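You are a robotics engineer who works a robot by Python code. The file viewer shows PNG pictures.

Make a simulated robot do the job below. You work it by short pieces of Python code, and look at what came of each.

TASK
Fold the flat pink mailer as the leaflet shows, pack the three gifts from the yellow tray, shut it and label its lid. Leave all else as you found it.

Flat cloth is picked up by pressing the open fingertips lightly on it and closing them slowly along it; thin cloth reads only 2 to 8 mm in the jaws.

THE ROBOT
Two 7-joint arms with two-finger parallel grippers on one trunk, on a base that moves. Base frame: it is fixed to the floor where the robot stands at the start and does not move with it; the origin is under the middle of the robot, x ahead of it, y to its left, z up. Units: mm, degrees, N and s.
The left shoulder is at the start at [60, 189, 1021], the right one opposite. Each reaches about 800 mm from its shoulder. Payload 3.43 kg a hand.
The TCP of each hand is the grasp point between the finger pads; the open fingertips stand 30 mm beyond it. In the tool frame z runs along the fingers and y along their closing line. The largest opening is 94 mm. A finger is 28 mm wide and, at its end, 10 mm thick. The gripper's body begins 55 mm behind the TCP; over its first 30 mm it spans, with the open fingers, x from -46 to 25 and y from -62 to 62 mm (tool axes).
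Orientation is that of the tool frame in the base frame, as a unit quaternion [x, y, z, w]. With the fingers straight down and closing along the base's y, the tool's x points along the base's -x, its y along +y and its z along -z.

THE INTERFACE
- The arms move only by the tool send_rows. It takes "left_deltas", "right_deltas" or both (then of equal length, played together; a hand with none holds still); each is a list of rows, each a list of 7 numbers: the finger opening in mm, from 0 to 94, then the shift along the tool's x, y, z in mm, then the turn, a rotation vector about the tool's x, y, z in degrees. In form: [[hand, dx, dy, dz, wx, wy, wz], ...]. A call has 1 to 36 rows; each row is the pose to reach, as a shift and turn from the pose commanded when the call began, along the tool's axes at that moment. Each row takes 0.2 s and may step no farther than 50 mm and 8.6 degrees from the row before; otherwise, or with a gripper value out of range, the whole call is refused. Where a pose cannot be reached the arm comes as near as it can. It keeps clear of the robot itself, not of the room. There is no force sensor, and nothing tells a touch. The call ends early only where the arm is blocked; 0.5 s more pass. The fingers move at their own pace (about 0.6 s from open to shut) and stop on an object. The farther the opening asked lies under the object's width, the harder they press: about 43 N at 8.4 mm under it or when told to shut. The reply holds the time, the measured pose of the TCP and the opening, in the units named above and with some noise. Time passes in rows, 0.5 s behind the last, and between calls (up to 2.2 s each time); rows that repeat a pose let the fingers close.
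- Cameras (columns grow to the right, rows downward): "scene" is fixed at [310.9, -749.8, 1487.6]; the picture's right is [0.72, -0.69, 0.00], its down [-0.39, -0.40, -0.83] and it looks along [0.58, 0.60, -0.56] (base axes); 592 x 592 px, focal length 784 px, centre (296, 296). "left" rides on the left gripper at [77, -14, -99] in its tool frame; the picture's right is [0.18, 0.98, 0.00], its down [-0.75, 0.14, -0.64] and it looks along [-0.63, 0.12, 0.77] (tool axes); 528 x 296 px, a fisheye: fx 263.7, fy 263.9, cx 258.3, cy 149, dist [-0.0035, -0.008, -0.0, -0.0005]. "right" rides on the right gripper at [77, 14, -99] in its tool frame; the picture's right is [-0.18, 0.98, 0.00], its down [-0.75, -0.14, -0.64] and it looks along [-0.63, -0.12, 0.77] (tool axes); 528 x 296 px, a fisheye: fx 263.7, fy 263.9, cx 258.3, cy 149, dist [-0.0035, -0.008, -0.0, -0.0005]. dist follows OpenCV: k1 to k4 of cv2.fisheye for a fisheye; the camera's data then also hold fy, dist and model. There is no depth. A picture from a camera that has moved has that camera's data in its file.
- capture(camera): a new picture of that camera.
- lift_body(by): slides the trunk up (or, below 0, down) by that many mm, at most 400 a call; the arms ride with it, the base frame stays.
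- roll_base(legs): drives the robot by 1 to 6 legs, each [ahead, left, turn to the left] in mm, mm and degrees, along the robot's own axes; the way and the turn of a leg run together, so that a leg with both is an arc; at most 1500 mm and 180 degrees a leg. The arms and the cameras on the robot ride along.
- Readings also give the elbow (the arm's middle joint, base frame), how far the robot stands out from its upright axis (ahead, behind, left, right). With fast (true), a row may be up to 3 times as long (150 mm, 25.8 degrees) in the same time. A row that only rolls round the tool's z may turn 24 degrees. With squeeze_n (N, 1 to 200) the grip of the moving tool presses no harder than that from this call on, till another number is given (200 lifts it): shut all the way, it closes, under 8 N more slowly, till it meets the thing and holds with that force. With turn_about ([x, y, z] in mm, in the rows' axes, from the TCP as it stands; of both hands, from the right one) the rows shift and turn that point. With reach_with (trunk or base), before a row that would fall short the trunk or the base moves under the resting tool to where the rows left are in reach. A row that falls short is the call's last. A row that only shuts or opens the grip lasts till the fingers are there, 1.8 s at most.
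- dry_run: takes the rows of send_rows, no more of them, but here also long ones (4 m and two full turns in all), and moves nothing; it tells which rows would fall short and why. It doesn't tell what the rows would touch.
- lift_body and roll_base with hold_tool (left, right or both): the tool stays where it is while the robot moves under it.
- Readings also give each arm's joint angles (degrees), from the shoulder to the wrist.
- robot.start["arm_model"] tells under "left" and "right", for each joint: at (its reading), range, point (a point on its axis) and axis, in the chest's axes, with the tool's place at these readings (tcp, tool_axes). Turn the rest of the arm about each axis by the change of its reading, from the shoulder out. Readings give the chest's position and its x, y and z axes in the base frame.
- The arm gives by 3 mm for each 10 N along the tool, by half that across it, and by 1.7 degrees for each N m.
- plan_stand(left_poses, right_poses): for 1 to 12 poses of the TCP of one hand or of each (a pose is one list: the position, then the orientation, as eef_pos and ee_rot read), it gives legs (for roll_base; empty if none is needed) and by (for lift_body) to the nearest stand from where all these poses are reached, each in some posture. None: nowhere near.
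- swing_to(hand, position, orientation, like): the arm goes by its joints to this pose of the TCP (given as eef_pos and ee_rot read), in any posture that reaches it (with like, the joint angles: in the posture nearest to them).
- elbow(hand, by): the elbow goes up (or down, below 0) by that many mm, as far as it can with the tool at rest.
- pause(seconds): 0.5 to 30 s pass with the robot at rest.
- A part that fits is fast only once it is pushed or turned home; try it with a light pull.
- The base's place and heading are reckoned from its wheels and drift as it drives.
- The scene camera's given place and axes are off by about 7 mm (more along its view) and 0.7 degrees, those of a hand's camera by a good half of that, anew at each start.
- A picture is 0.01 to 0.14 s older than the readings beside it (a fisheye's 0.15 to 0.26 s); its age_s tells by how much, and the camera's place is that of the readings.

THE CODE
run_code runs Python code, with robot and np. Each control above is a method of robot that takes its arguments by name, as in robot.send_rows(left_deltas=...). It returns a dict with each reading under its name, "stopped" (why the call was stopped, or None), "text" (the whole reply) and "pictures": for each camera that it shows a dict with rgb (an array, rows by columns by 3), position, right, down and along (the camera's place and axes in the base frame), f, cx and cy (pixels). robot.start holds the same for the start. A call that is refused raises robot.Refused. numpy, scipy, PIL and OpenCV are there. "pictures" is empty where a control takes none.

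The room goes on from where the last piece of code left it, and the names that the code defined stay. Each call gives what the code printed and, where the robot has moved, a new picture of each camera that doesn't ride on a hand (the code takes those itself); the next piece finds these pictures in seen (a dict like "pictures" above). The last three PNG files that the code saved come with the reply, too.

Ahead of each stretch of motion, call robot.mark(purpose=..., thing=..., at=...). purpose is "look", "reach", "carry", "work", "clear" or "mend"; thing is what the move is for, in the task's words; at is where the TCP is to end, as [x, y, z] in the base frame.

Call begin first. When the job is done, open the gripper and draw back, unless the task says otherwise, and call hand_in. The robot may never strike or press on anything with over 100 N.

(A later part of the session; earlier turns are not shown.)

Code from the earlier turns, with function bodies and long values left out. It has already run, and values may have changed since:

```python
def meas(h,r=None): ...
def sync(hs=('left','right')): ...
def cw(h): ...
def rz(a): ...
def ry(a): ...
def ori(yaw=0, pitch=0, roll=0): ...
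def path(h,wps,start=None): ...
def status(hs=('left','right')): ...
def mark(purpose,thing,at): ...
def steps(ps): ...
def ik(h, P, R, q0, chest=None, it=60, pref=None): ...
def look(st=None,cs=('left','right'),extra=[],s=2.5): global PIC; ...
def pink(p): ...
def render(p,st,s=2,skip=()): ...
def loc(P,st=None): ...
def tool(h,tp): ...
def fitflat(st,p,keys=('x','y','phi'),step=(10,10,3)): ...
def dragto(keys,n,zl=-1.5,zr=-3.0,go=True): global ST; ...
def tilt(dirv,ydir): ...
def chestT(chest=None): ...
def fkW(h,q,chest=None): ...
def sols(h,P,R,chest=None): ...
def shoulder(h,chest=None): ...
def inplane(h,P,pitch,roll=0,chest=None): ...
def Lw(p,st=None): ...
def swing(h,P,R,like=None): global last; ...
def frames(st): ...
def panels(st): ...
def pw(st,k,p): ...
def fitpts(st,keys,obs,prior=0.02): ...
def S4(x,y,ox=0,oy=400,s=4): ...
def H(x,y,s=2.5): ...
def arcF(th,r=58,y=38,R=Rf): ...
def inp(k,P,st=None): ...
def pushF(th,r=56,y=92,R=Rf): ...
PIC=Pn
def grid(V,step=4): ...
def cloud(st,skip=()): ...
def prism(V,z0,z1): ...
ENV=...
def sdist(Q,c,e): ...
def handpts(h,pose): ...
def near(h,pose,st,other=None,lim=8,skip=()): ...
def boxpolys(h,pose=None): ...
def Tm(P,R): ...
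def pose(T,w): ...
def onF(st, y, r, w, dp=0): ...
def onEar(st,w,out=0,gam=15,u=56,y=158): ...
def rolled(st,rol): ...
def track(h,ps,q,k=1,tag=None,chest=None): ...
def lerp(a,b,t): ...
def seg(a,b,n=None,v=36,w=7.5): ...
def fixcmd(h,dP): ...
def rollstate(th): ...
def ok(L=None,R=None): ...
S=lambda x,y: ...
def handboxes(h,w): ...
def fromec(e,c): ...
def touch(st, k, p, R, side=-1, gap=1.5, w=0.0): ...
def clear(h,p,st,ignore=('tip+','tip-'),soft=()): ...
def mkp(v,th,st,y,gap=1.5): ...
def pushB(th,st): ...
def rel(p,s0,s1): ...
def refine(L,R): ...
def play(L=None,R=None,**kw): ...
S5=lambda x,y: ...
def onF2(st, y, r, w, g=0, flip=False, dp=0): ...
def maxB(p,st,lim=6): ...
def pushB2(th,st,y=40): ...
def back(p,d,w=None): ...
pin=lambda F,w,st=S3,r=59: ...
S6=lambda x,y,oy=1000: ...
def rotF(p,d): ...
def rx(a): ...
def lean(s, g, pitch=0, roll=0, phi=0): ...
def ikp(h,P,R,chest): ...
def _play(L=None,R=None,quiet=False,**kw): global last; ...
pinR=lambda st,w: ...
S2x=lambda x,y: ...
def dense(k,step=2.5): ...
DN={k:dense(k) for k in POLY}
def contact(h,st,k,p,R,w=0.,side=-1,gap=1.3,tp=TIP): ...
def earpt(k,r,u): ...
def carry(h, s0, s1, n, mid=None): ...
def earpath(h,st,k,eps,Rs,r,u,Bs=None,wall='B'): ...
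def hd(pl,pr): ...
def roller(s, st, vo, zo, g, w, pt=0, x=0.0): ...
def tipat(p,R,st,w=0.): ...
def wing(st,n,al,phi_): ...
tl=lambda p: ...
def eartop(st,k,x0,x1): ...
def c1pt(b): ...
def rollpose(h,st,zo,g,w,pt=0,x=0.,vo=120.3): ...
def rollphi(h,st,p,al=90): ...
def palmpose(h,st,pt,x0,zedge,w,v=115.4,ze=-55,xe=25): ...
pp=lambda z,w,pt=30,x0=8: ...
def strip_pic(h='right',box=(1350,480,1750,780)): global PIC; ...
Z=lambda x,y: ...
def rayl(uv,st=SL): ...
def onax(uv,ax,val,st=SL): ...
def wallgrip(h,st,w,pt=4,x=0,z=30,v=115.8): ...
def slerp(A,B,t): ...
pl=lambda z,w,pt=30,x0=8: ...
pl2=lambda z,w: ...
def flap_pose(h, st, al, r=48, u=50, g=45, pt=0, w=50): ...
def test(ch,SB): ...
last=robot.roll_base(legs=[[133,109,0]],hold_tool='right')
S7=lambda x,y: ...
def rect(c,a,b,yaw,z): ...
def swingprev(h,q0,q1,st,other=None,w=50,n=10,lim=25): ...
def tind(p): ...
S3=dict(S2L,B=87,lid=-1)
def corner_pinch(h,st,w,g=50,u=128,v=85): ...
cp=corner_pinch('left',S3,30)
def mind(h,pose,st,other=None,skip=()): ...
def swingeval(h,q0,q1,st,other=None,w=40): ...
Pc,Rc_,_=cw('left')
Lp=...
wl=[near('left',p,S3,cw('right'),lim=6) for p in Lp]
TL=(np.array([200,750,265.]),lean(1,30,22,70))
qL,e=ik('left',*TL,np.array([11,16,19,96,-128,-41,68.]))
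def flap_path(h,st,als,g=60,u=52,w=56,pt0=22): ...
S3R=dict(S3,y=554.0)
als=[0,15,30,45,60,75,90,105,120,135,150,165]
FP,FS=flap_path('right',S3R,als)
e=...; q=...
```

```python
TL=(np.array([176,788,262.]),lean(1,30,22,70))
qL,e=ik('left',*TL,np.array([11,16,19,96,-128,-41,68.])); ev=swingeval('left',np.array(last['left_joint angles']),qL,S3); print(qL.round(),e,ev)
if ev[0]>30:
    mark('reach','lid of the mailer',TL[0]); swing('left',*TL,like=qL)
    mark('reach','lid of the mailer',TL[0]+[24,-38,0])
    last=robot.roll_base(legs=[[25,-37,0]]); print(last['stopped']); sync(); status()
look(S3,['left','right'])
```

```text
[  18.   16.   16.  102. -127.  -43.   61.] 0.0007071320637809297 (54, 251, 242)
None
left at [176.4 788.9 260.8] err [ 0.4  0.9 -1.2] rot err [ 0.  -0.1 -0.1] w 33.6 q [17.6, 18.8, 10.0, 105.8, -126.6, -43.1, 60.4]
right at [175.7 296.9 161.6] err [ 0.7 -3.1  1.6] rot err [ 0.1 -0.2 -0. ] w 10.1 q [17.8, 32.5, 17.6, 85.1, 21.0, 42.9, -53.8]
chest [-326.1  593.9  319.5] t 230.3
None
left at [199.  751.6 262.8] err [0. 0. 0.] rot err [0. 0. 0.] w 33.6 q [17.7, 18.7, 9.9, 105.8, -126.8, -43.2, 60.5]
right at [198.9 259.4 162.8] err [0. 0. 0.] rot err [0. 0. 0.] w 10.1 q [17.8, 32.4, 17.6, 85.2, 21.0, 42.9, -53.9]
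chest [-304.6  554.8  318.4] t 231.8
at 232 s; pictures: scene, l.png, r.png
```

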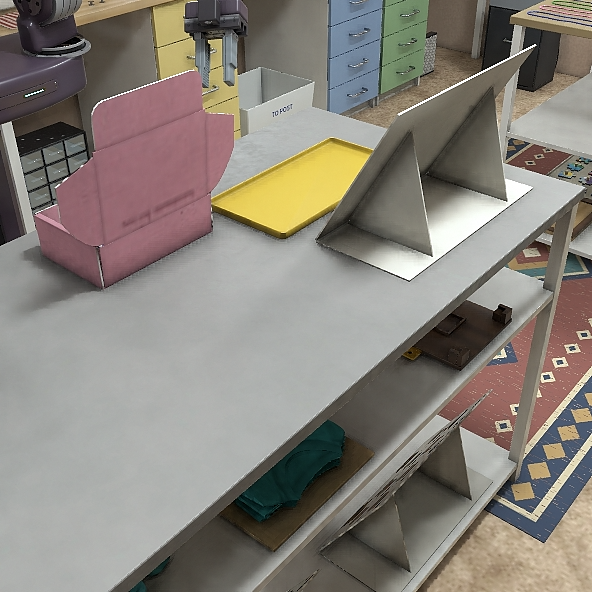

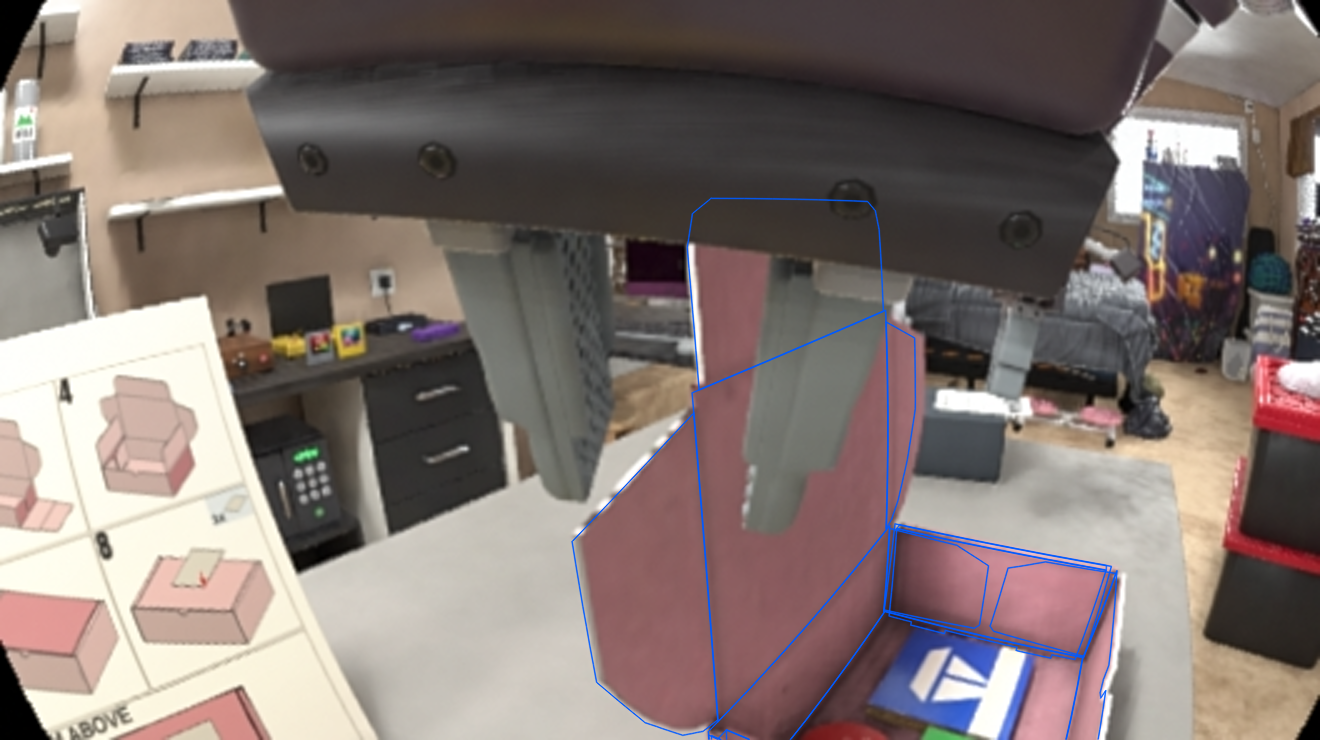

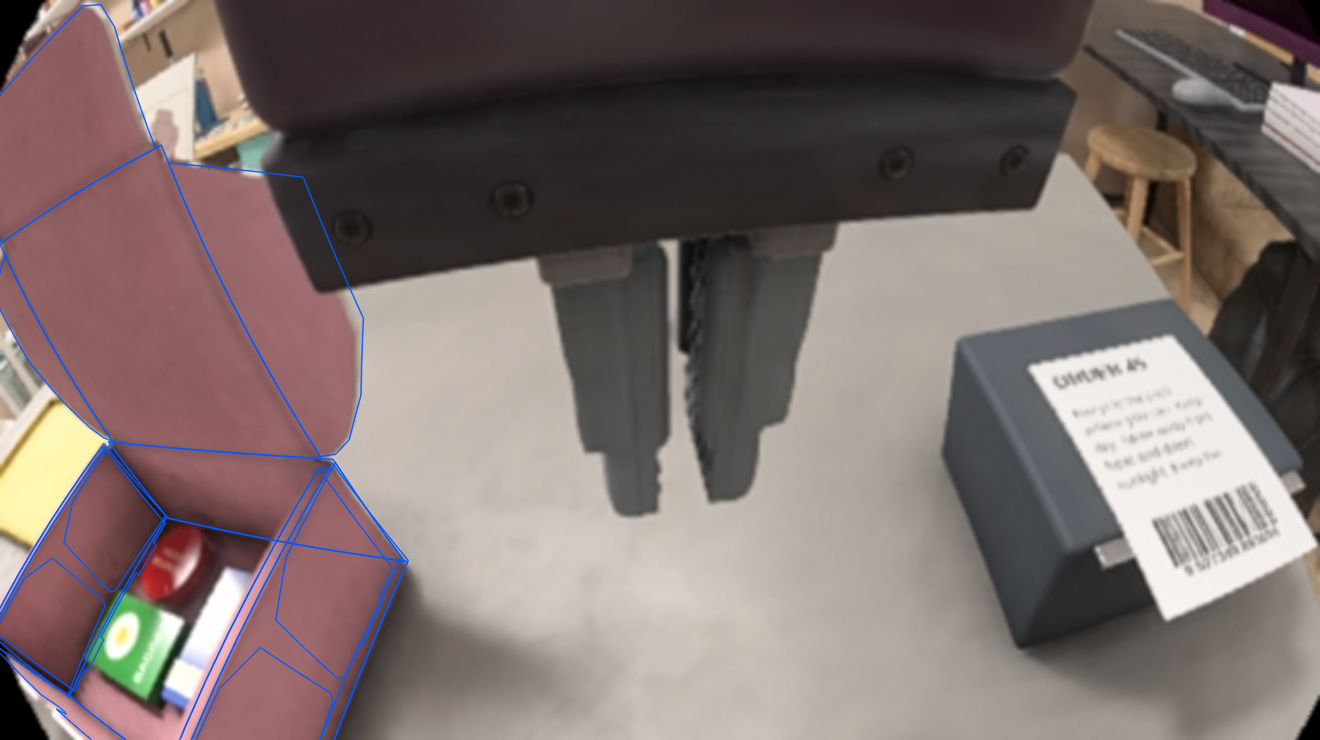

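```python
GR2=dict(PIC)
FP,FS=flap_path('right',S3R,als)
q0=np.array(last['right_joint angles']); best=None
for d in((18,-45,28),(10,-70,40),(-10,-85,45)):
    P=FP[0][0]+d; q1,e=ik('right',P,FP[0][1],np.array([22,62,22,45,-114,-72,46.])); ev=swingeval('right',q0,q1,S3R,w=10); print(P.round(),q1.round(),round(e,1),ev)
    if best is None and ev[0]>25 and e<1: best=(P,FP[0][1],q1)
swingprev('right',q0,best[2],S3R,w=10,lim=35)
q=best[2]
for p,s in list(zip(FP,FS))[::3]+[(FP[-1],FS[-1])]:
    q,e=ik('right',p[0],p[1],q); print(s['dR'],p[0].round(),q.round(),round(e,1))
```

```text
[301. 310. 163.] [  23.   55.   27.   45. -115.  -74.   48.] 0.0 (48, 491, 404)
[293. 285. 175.] [  25.   55.   26.   44. -117.  -77.   49.] 0.0 (52, 495, 402)
[273. 270. 180.] [  28.   51.   27.   49. -117.  -78.   46.] 0.0 (53, 484, 387)
0.0 [197. 258. 162.] [ 0.1  0.2 -1. ] 
0.1 [230. 203. 154.] [ 0.3 -0.  -1. ] 
0.2 [271. 161. 161.] [ 0.4 -0.2 -0.9] 
0.3 [313. 137. 177.] [ 0.6 -0.3 -0.8] 
0.4 [353. 134. 197.] [ 0.7 -0.2 -0.6] 
0.5 [384. 151. 214.] [ 0.9 -0.1 -0.5] 
0.6 [402. 183. 223.] [ 0.9  0.1 -0.4] 
0.7 [402. 222. 221.] [ 0.9  0.3 -0.4] 
0.8 [384. 261. 208.] [ 0.8  0.5 -0.4] 
0.9 [349. 293. 188.] [ 0.6  0.7 -0.4] 
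1.0 [301. 310. 163.] [ 0.3  0.8 -0.5] 
0 [283. 355. 135.] [  19.   50.   33.   54. -110.  -68.   40.] 0.0
45 [247. 371. 136.] [  18.   47.   32.   61. -113.  -70.   38.] 0.0
90 [234. 408. 135.] [  14.   49.   30.   61. -117.  -73.   42.] 0.0
135 [238. 441. 132.] [  10.   54.   28.   53. -121.  -78.   49.] 0.0
165 [247. 453. 132.] [   8.   55.   29.   49. -120.  -78.   52.] 0.0
at 232 s; pictures: none, as the robot has not moved
```

```python
mark('reach','right dust flap',best[0]); swing('right',best[0],best[1],like=best[2])
cp=corner_pinch('left',S3,30)
Lp=path('left',[(back(cp,75)[0]+[-6,0,0],lean(1,46,4,87),30,3),(back(cp,45)[0],cp[1],30,1),(back(cp,20)[0],cp[1],30,1),(cp[0],cp[1],30,1)])
Rp=path('right',[(FP[0][0]+[14,-14,9],FP[0][1],56,3),(FP[0][0]+[8,0,0],FP[0][1],56,2)])
wl=[near('left',p,S3,lim=8) for p in Lp]; wr=[near('right',p,S3R,lim=6) for p in Rp]; print(wl,wr)
if not any(wl) and not any(wr) and ok(Lp,Rp):
    mark('reach','lid of the mailer',cp[0]); play(Lp,Rp)
look(S3,['scene','left','right'])
```

```text
None
left at [199.1 751.6 262.5] err [ 0.1 -0.  -0.3] rot err [0. 0. 0.] w 33.6 q [17.7, 23.3, 0.8, 111.0, -126.3, -42.9, 59.8]
right at [300.9 310.  162.6] err [ 0.  -0.1 -0.6] rot err [-0.1 -0.1 -0.1] w 10.1 q [22.9, 54.6, 26.5, 46.0, -114.8, -73.8, 47.8]
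chest [-303.8  556.1  317.4] t 234.8
['', '', '', '', '', '', ''] ['', '', '', '', 'fin+/dR:4']
at 235 s; pictures: scene, s.png, l.png, r.png
```

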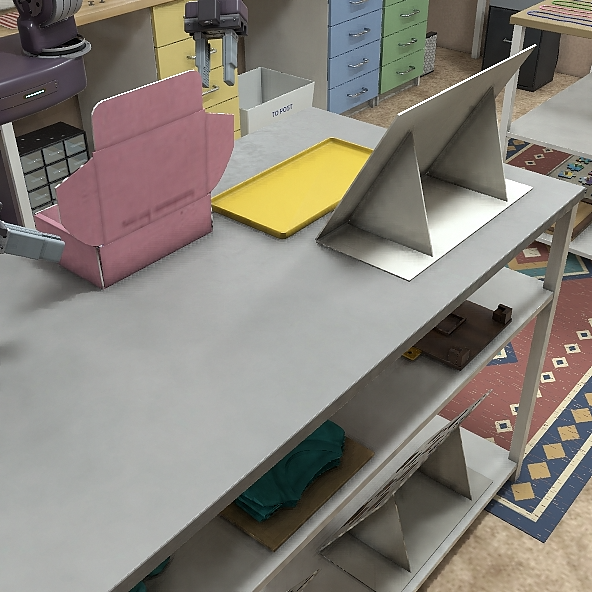

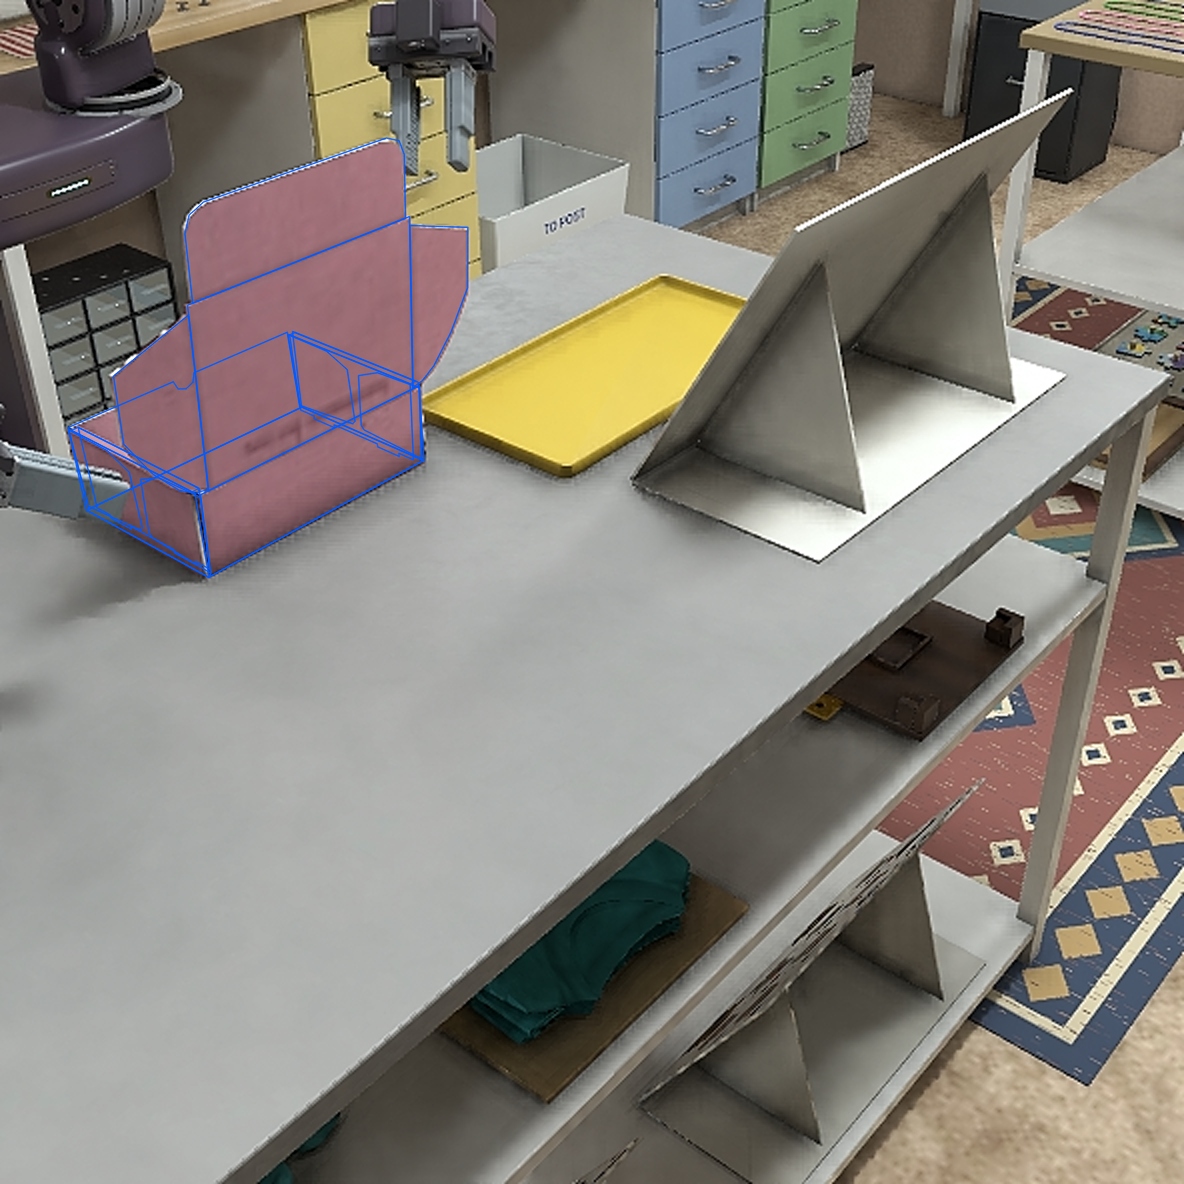

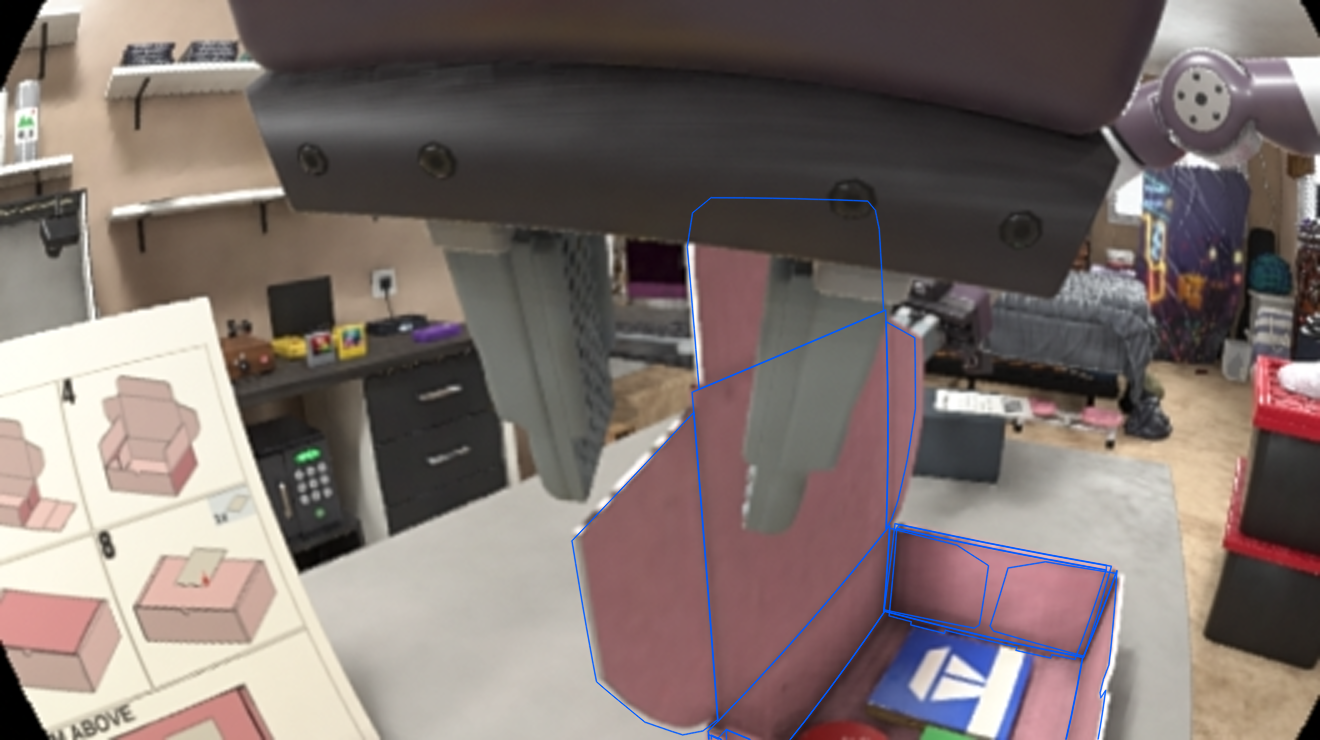

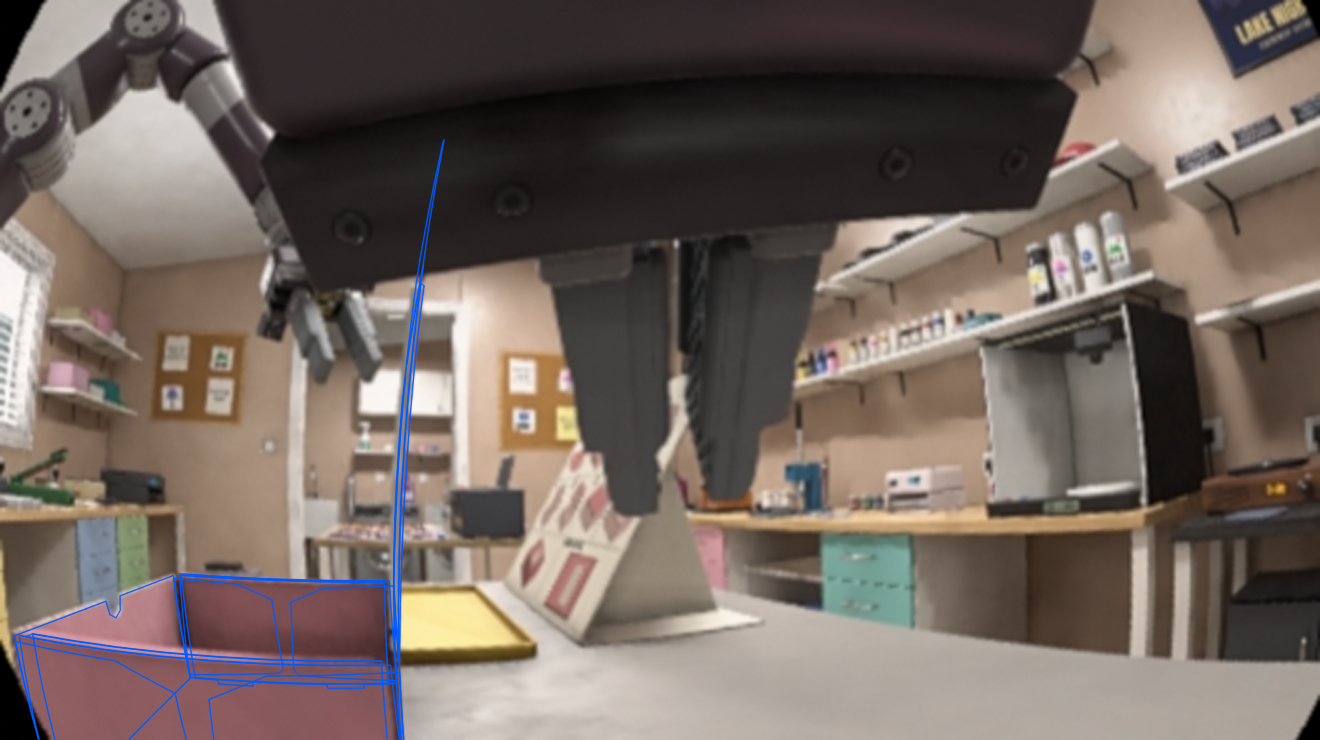

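```python
S3R['dR']=0
FP,FS=flap_path('right',S3R,als,u=80)
for p,s in zip(FP,FS): print(s['dR'],p[0].round(),round(p[2]),near('right',p,s,lim=6))
Rp=path('right',[(FP[0][0]+[16,-14,9],FP[0][1],56,3),(FP[0][0]+[8,0,0],FP[0][1],56,2)])
wl=[near('left',p,S3,lim=8) for p in Lp]; wr=[near('right',p,S3R,lim=4) for p in Rp]; print(wl,wr)
if not any(wl) and not any(wr) and ok(Lp,Rp):
    mark('reach','lid of the mailer',cp[0]); play(Lp,Rp)
look(S3,['scene','left','right'])
```

```text
0 [287. 355. 163.] 56 tip+/dR:1 fin+/dR:4
15 [270. 356. 164.] 56 tip+/dR:1
30 [257. 363. 164.] 56 tip+/dR:1
45 [249. 371. 164.] 56 tip+/dR:1
60 [242. 382. 164.] 56 tip+/dR:1
75 [238. 393. 163.] 56 tip+/dR:2
90 [236. 408. 162.] 56 tip+/dR:2
105 [238. 421. 161.] 56 tip+/dR:1
120 [236. 432. 161.] 42 tip-/lid:4 tip+/dR:2 tip-/dR:4
135 [240. 441. 160.] 35 tip-/lid:4 fin-/lid:4 tip+/dR:2 tip-/dR:4 fin-/dR:4
150 [244. 448. 160.] 26 tip-/lid:4 fin-/lid:4 tip+/dR:2 tip-/dR:4 fin-/dR:4
165 [249. 453. 160.] 16 tip-/lid:4 fin-/lid:4 tip+/dR:2 tip-/dR:4 fin-/dR:4
['', '', '', '', '', '', ''] ['', '', '', '', 'fin+/dR:3']
at 235 s; pictures: s.png, l.png, r.png
```

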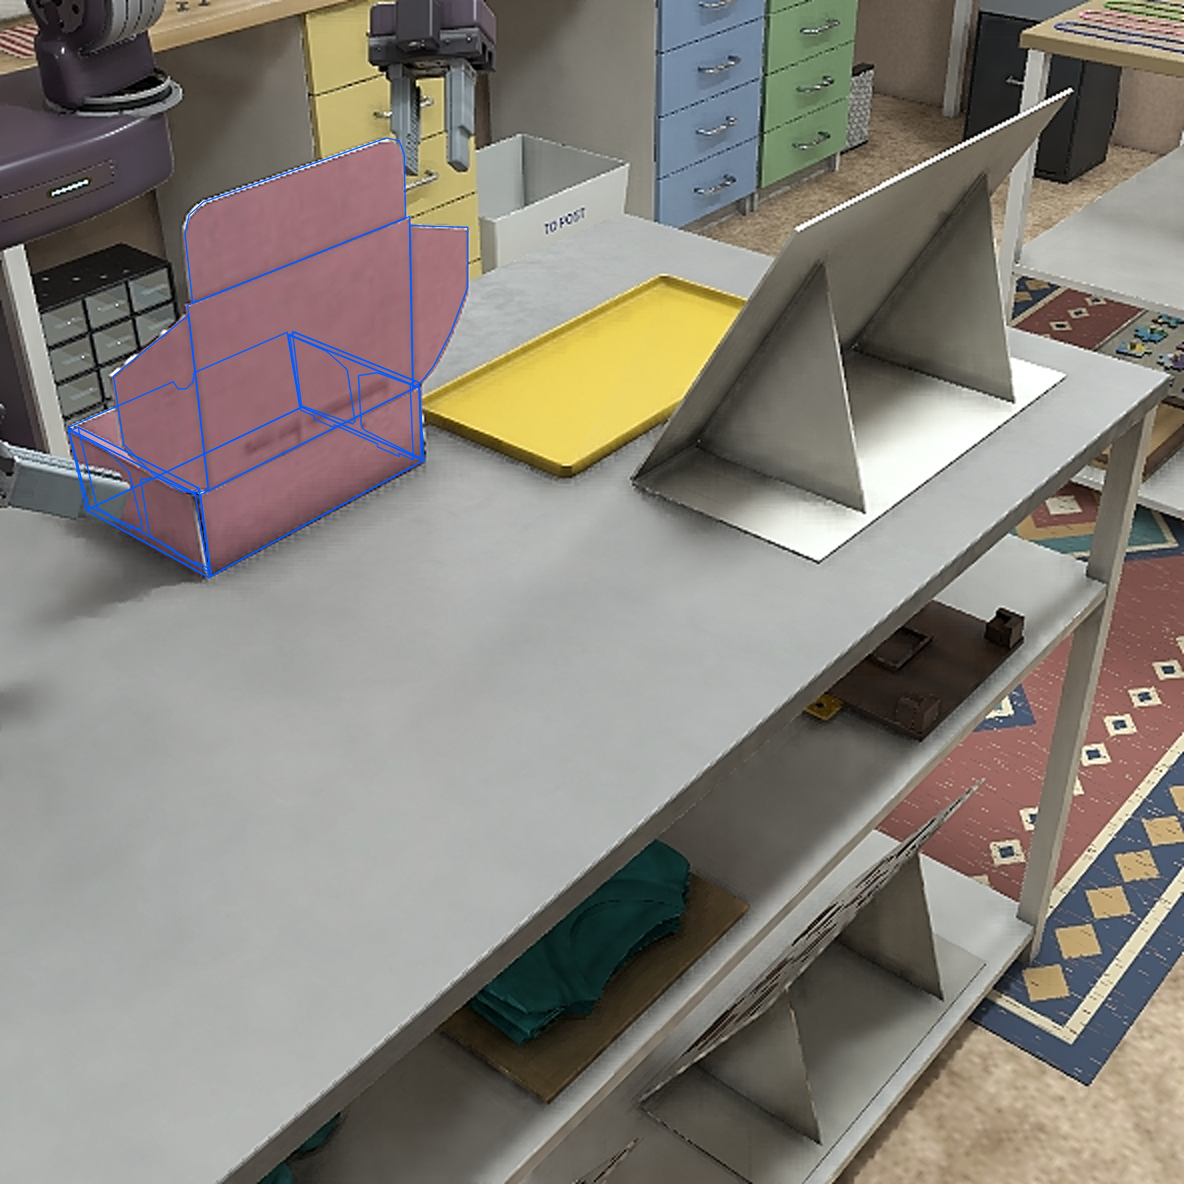

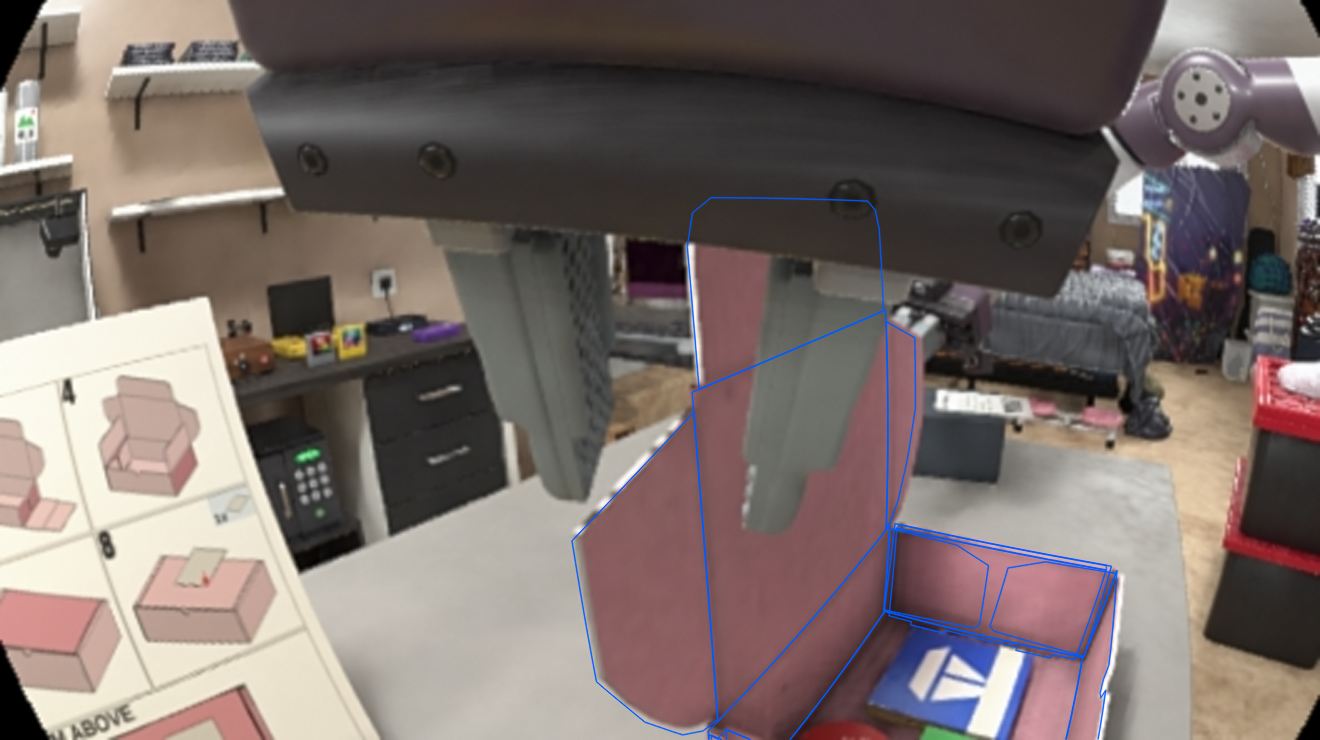

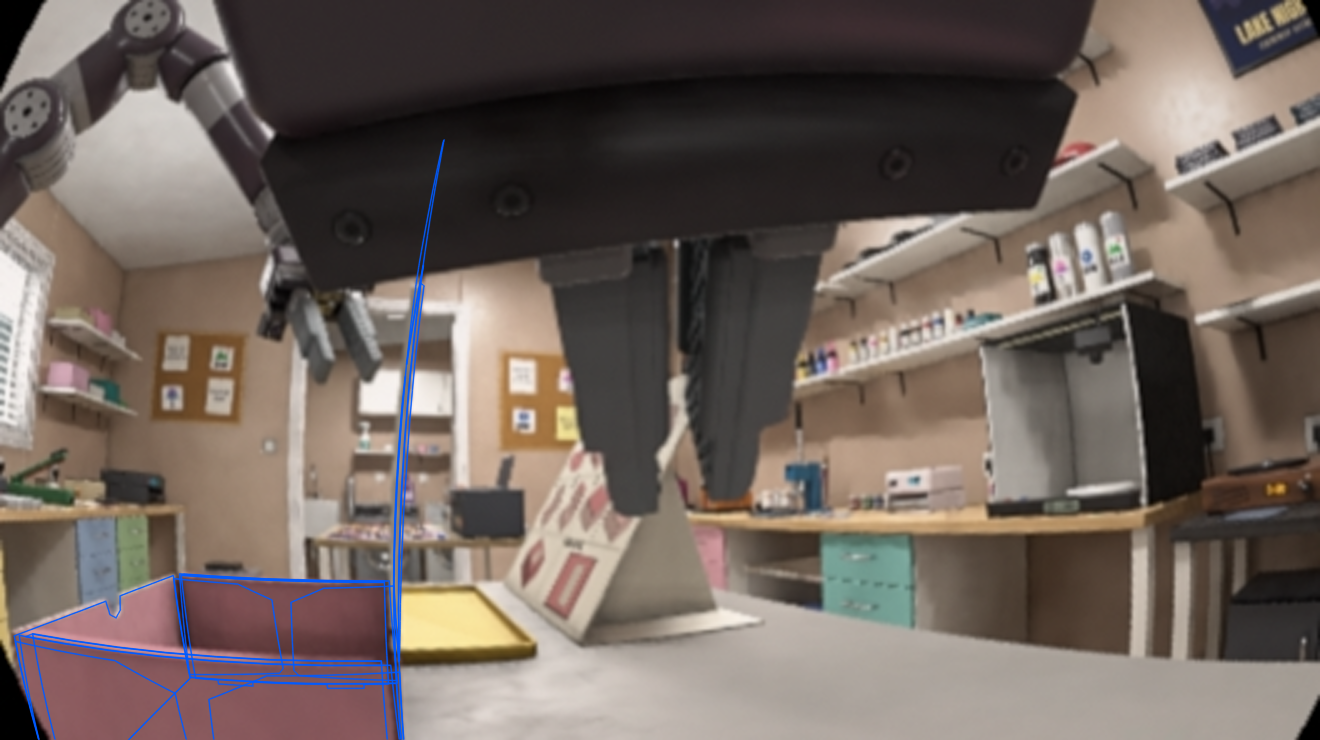

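```python
Rp=path('right',[(FP[0][0]+[19,-16,6],FP[0][1],56,3),(FP[0][0]+[16,0,0],FP[0][1],56,2)])
wr=[near('right',p,S3R,lim=4) for p in Rp]; print(wr)
if not any(wr) and ok(Lp,Rp):
    mark('reach','lid of the mailer',cp[0]); play(Lp,Rp)
look(S3,['left','right'])
```

```text
['', '', '', '', '']
left at [258.4 662.1 222.6] err [ 0.9 -0.9 -0.9] rot err [0.2 0.3 0.1] w 29.6 q [10.2, 53.7, -3.5, 75.7, -129.3, -75.7, 60.3]
right at [303.9 354.8 163.6] err [ 0.4 -0.3  0.7] rot err [-0.1  0.1 -0.2] w 56.0 q [18.2, 50.3, 29.6, 50.3, -111.4, -69.3, 46.5]
chest [-304.1  556.5  317.3] t 237.3
at 237 s; pictures: scene, l.png, r.png
```

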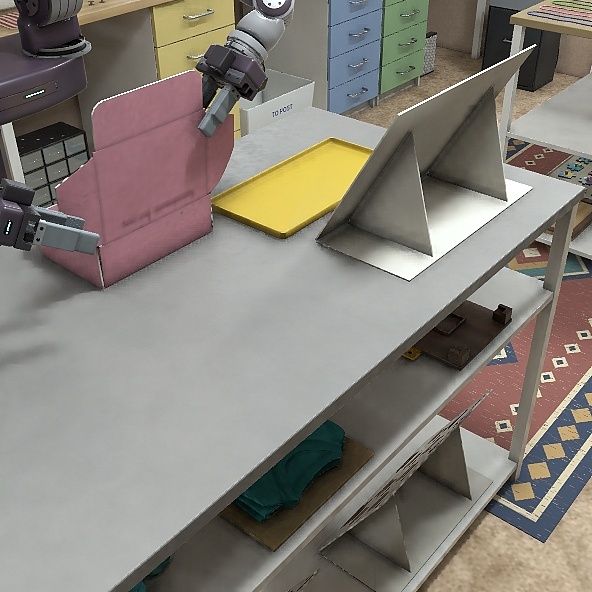

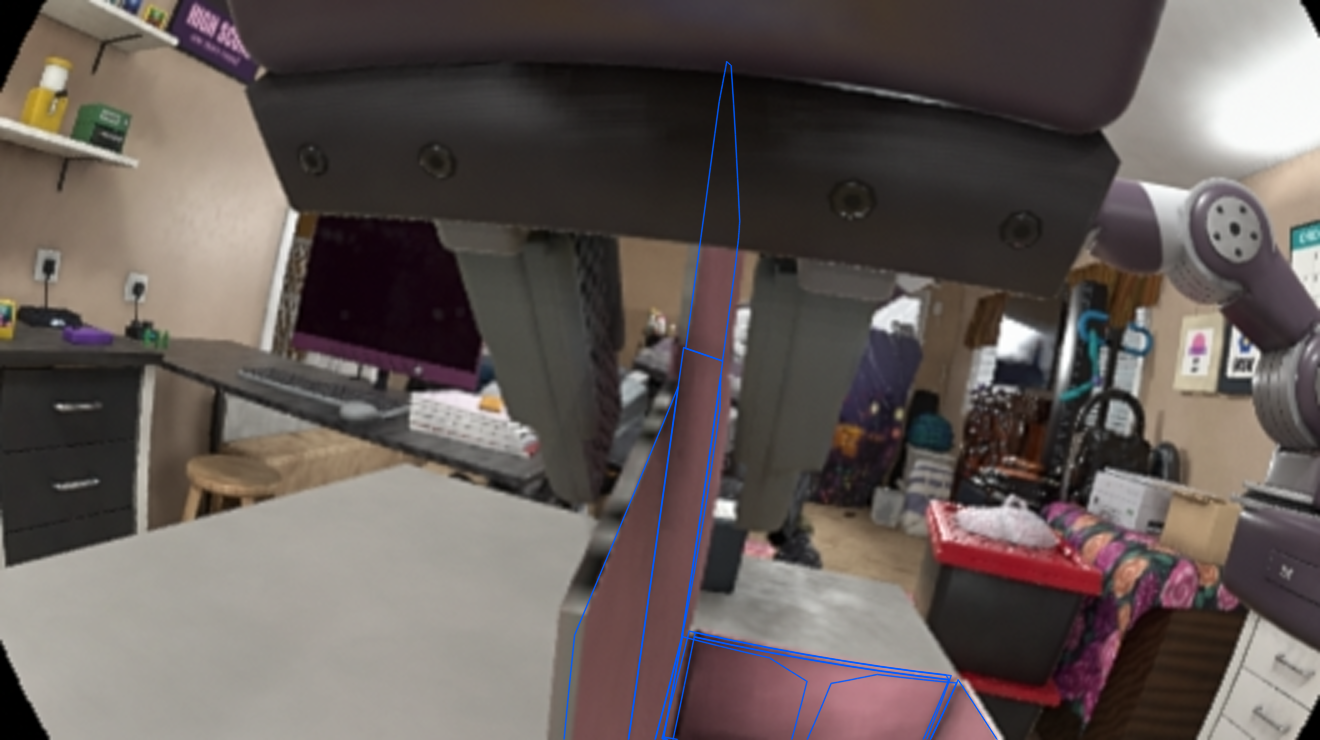

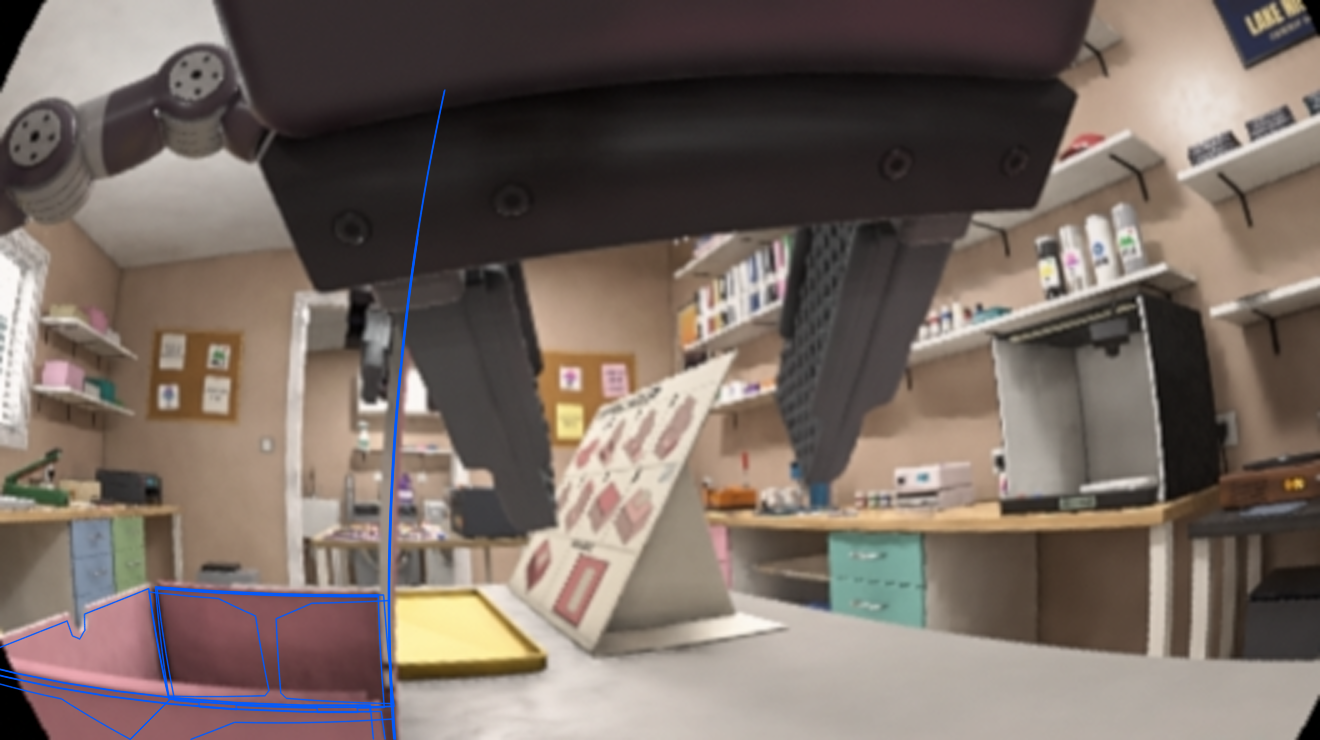

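```python
mark('reach','lid of the mailer',cw('left')[0]); play(path('left',[(None,None,0,1)]),squeeze_n=42)
als1=[0,10,22,35,48,62,76,90,105,120]
FP1,FS1=flap_path('right',S3R,als1,u=80)
if meas('left')[2]>0.8 and ok(None,FP1):
    mark('work','right dust flap',FP1[-1][0]); play(None,FP1,squeeze_n=14)
look(FS1[-1],['scene','left','right'])
```

```text
left at [258.1 661.9 222.6] err [ 0.6 -1.1 -0.9] rot err [-0.1 -0.   0. ] w 6.2 q [10.3, 53.6, -3.3, 76.0, -128.9, -75.6, 59.7]
right at [303.8 354.8 163.6] err [ 0.3 -0.3  0.7] rot err [-0.1  0.1 -0.2] w 56.0 q [18.2, 50.3, 29.6, 50.3, -111.4, -69.3, 46.5]
chest [-304.1  556.4  317.3] t 237.9
left at [257.4 664.1 222.5] err [-0.   1.1 -1. ] rot err [ 0.1  0.1 -0.2] w 6.3 q [10.3, 53.5, -3.4, 75.8, -129.3, -75.7, 59.9]
right at [235.4 433.1 160. ] err [-0.9  1.1 -0.7] rot err [-0.3  0.2  0.3] w 44.2 q [11.0, 47.6, 29.9, 55.7, -121.4, -78.9, 50.1]
chest [-304.   556.7  317.2] t 240.5
at 241 s; pictures: scene, s.png, l.png, r.png
```

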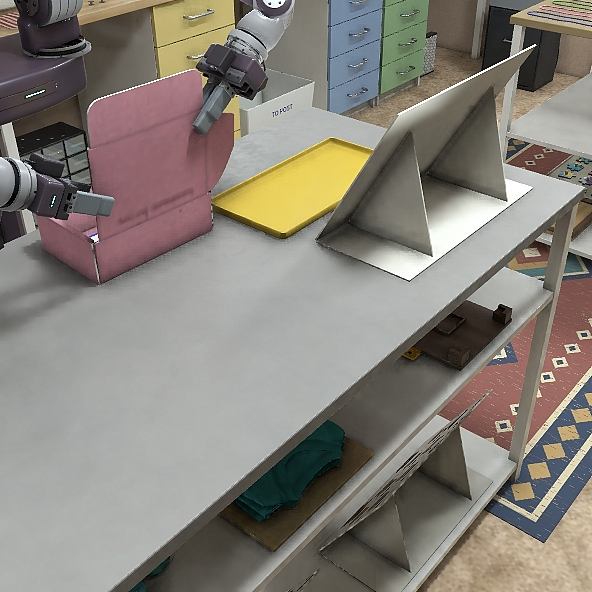

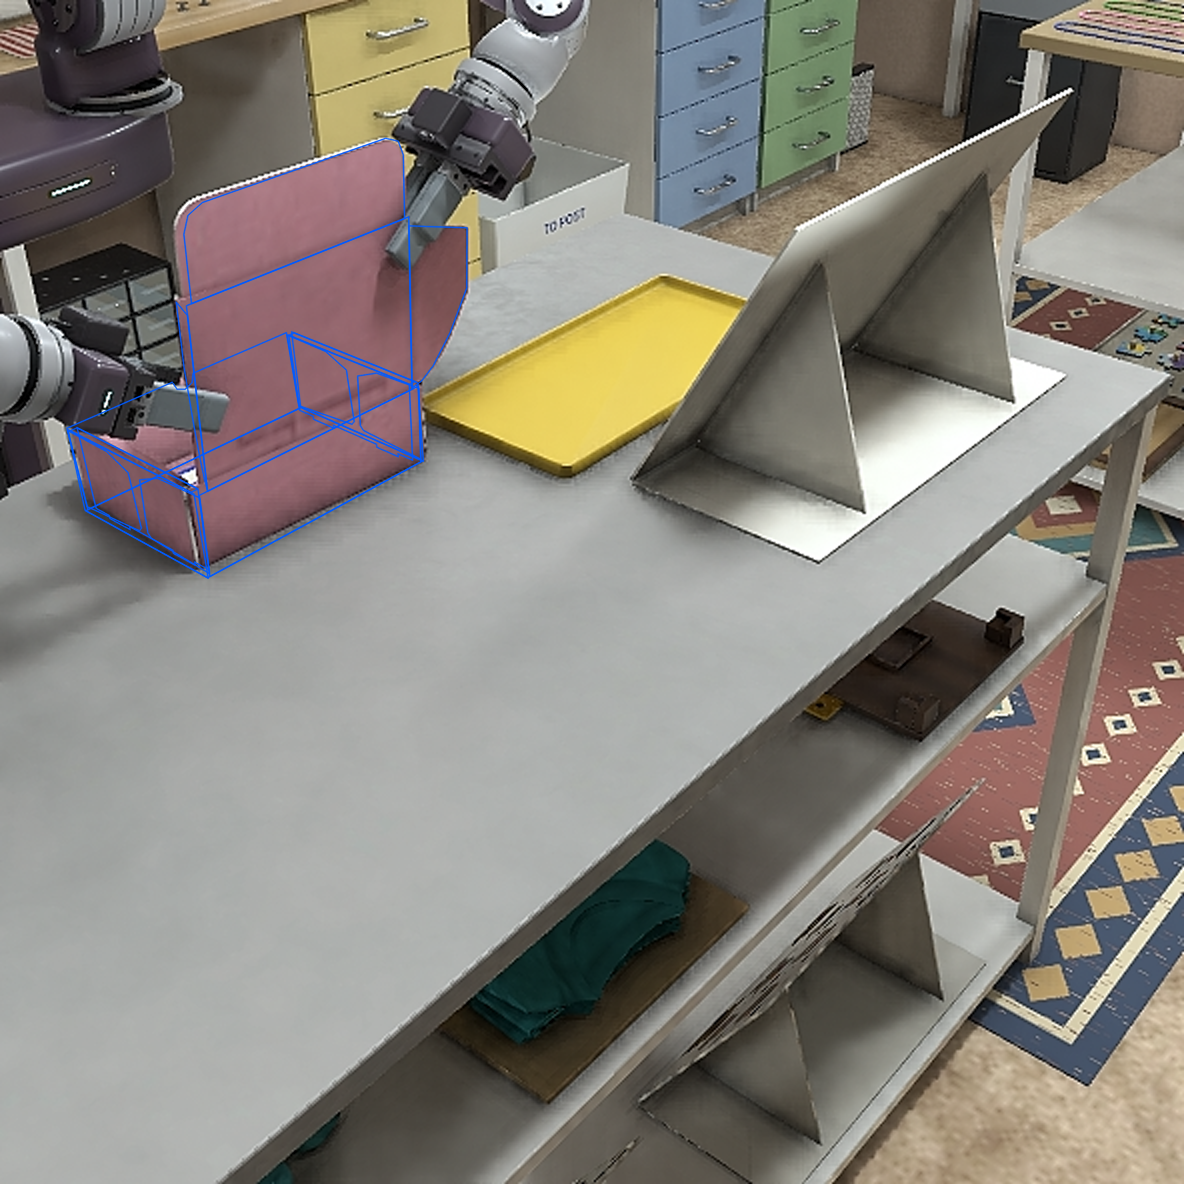

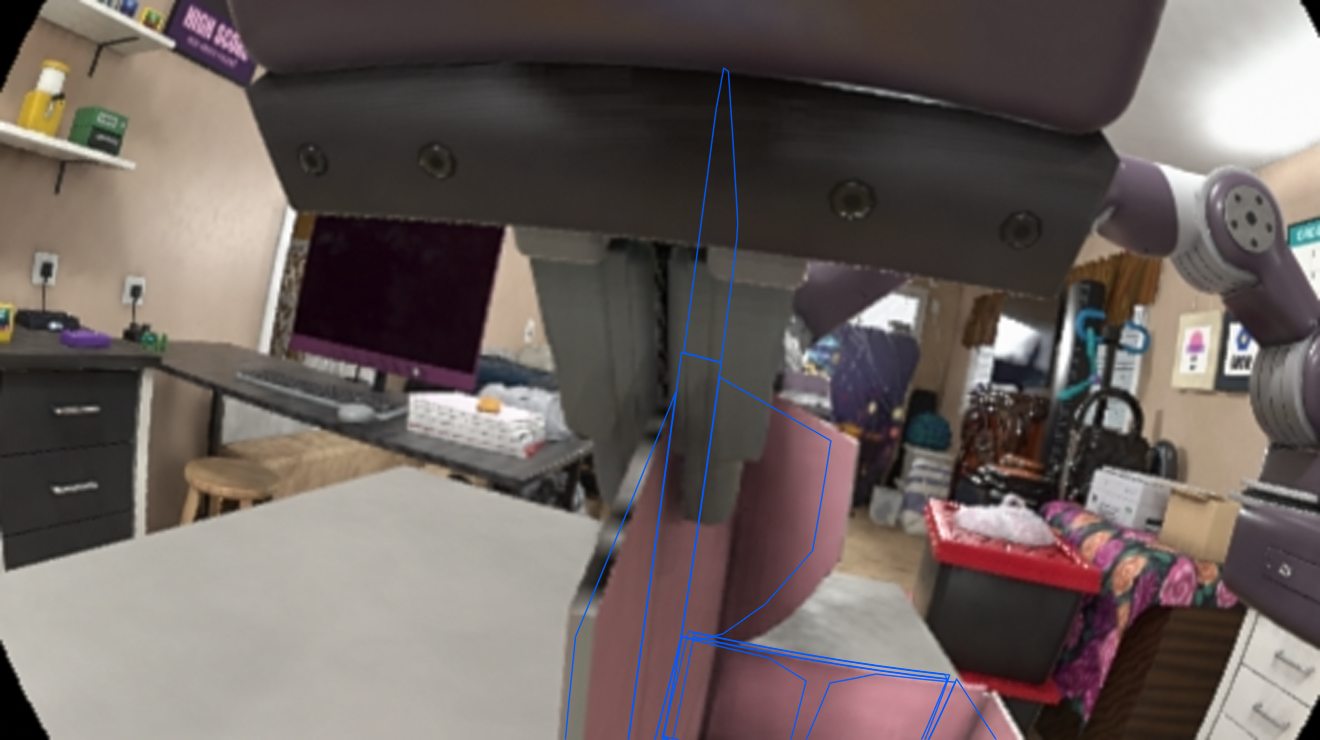

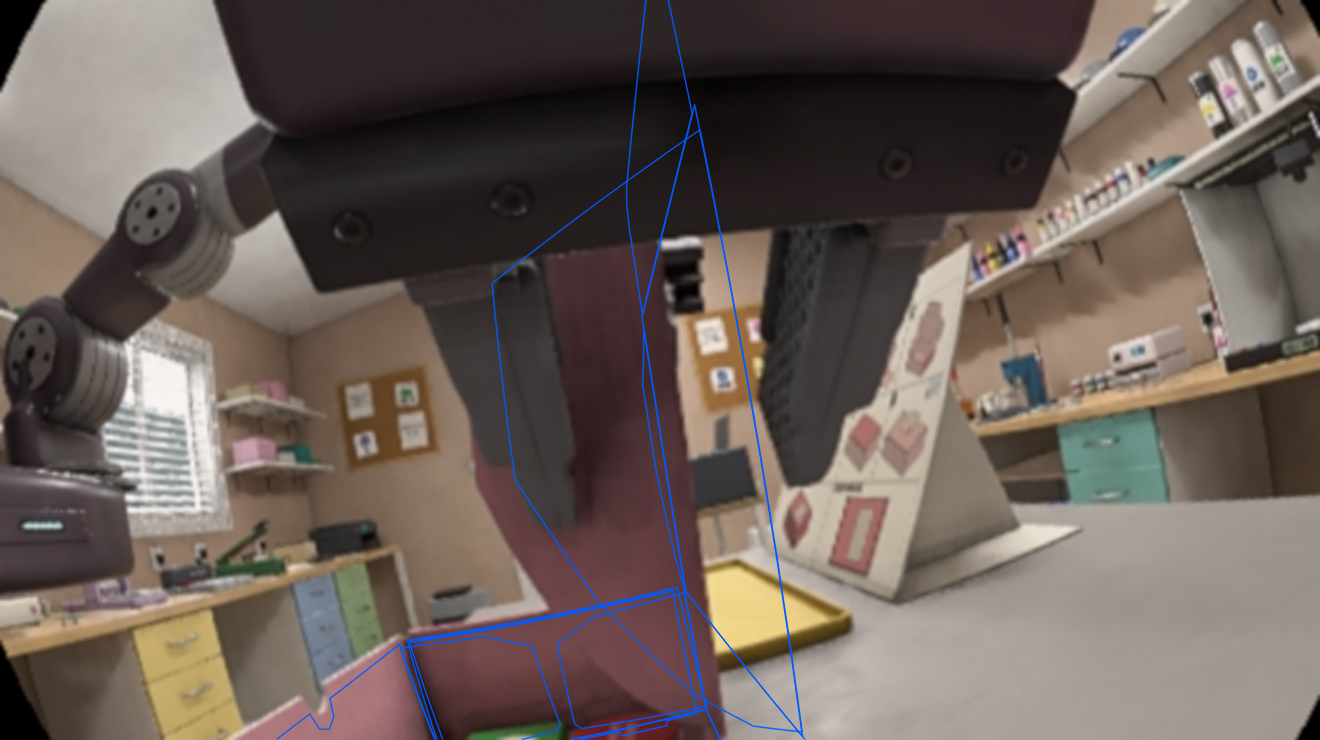

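```python
obs=[('scene','lid',(307.5,-108.5),S2x(178,298)),('scene','base',(78.75,-118.5),S2x(199,567)),('scene','B',(153.7,-116.2),S2x(191,489)),('scene','oR',(-78.75,-194.5),S2x(68,424)),('scene','base',(78.75,118.5),S2x(424,459)),('scene','lid',(307.5,108.5),S2x(409,217)),
('left','dR',(278,-175),H(856,438)),('left','dR',(224,-175),H(842,556)),('right','F',(-143,0),H(320,712)),('right','dR',(224,-175),H(473,470)),('right','F',(-153.7,116.2),H(400,636)),('left','F',(-153.7,-116.2),H(988,688))]
S4=fitpts(FS1[-1],['x','y','phi','lid','dR','B'],obs)
look(S4,['scene','left','right'])
```

```text
{'x': 154.7, 'y': 562.1, 'phi': -3.0, 'z': 1.8, 'F': 86, 'rol': 0, 'pit': 0, 'B': 89.0, 'lid': -5.5, 'oL': 90, 'oR': 90, 'eBR': 90, 'dR': 120.5, 'eBL': 90, 'eFL': 89.9, 'eFR': 90, 'sR': 90.0, 'iR': 90.0, 'sL': 90.0, 'iL': 90.0} res [1.2 0.6 2.8 3.2 1.2 1.  1.8 0.5 3.8 4.3 1.8 1.2]
at 241 s; pictures: s.png, l.png, r.png
```

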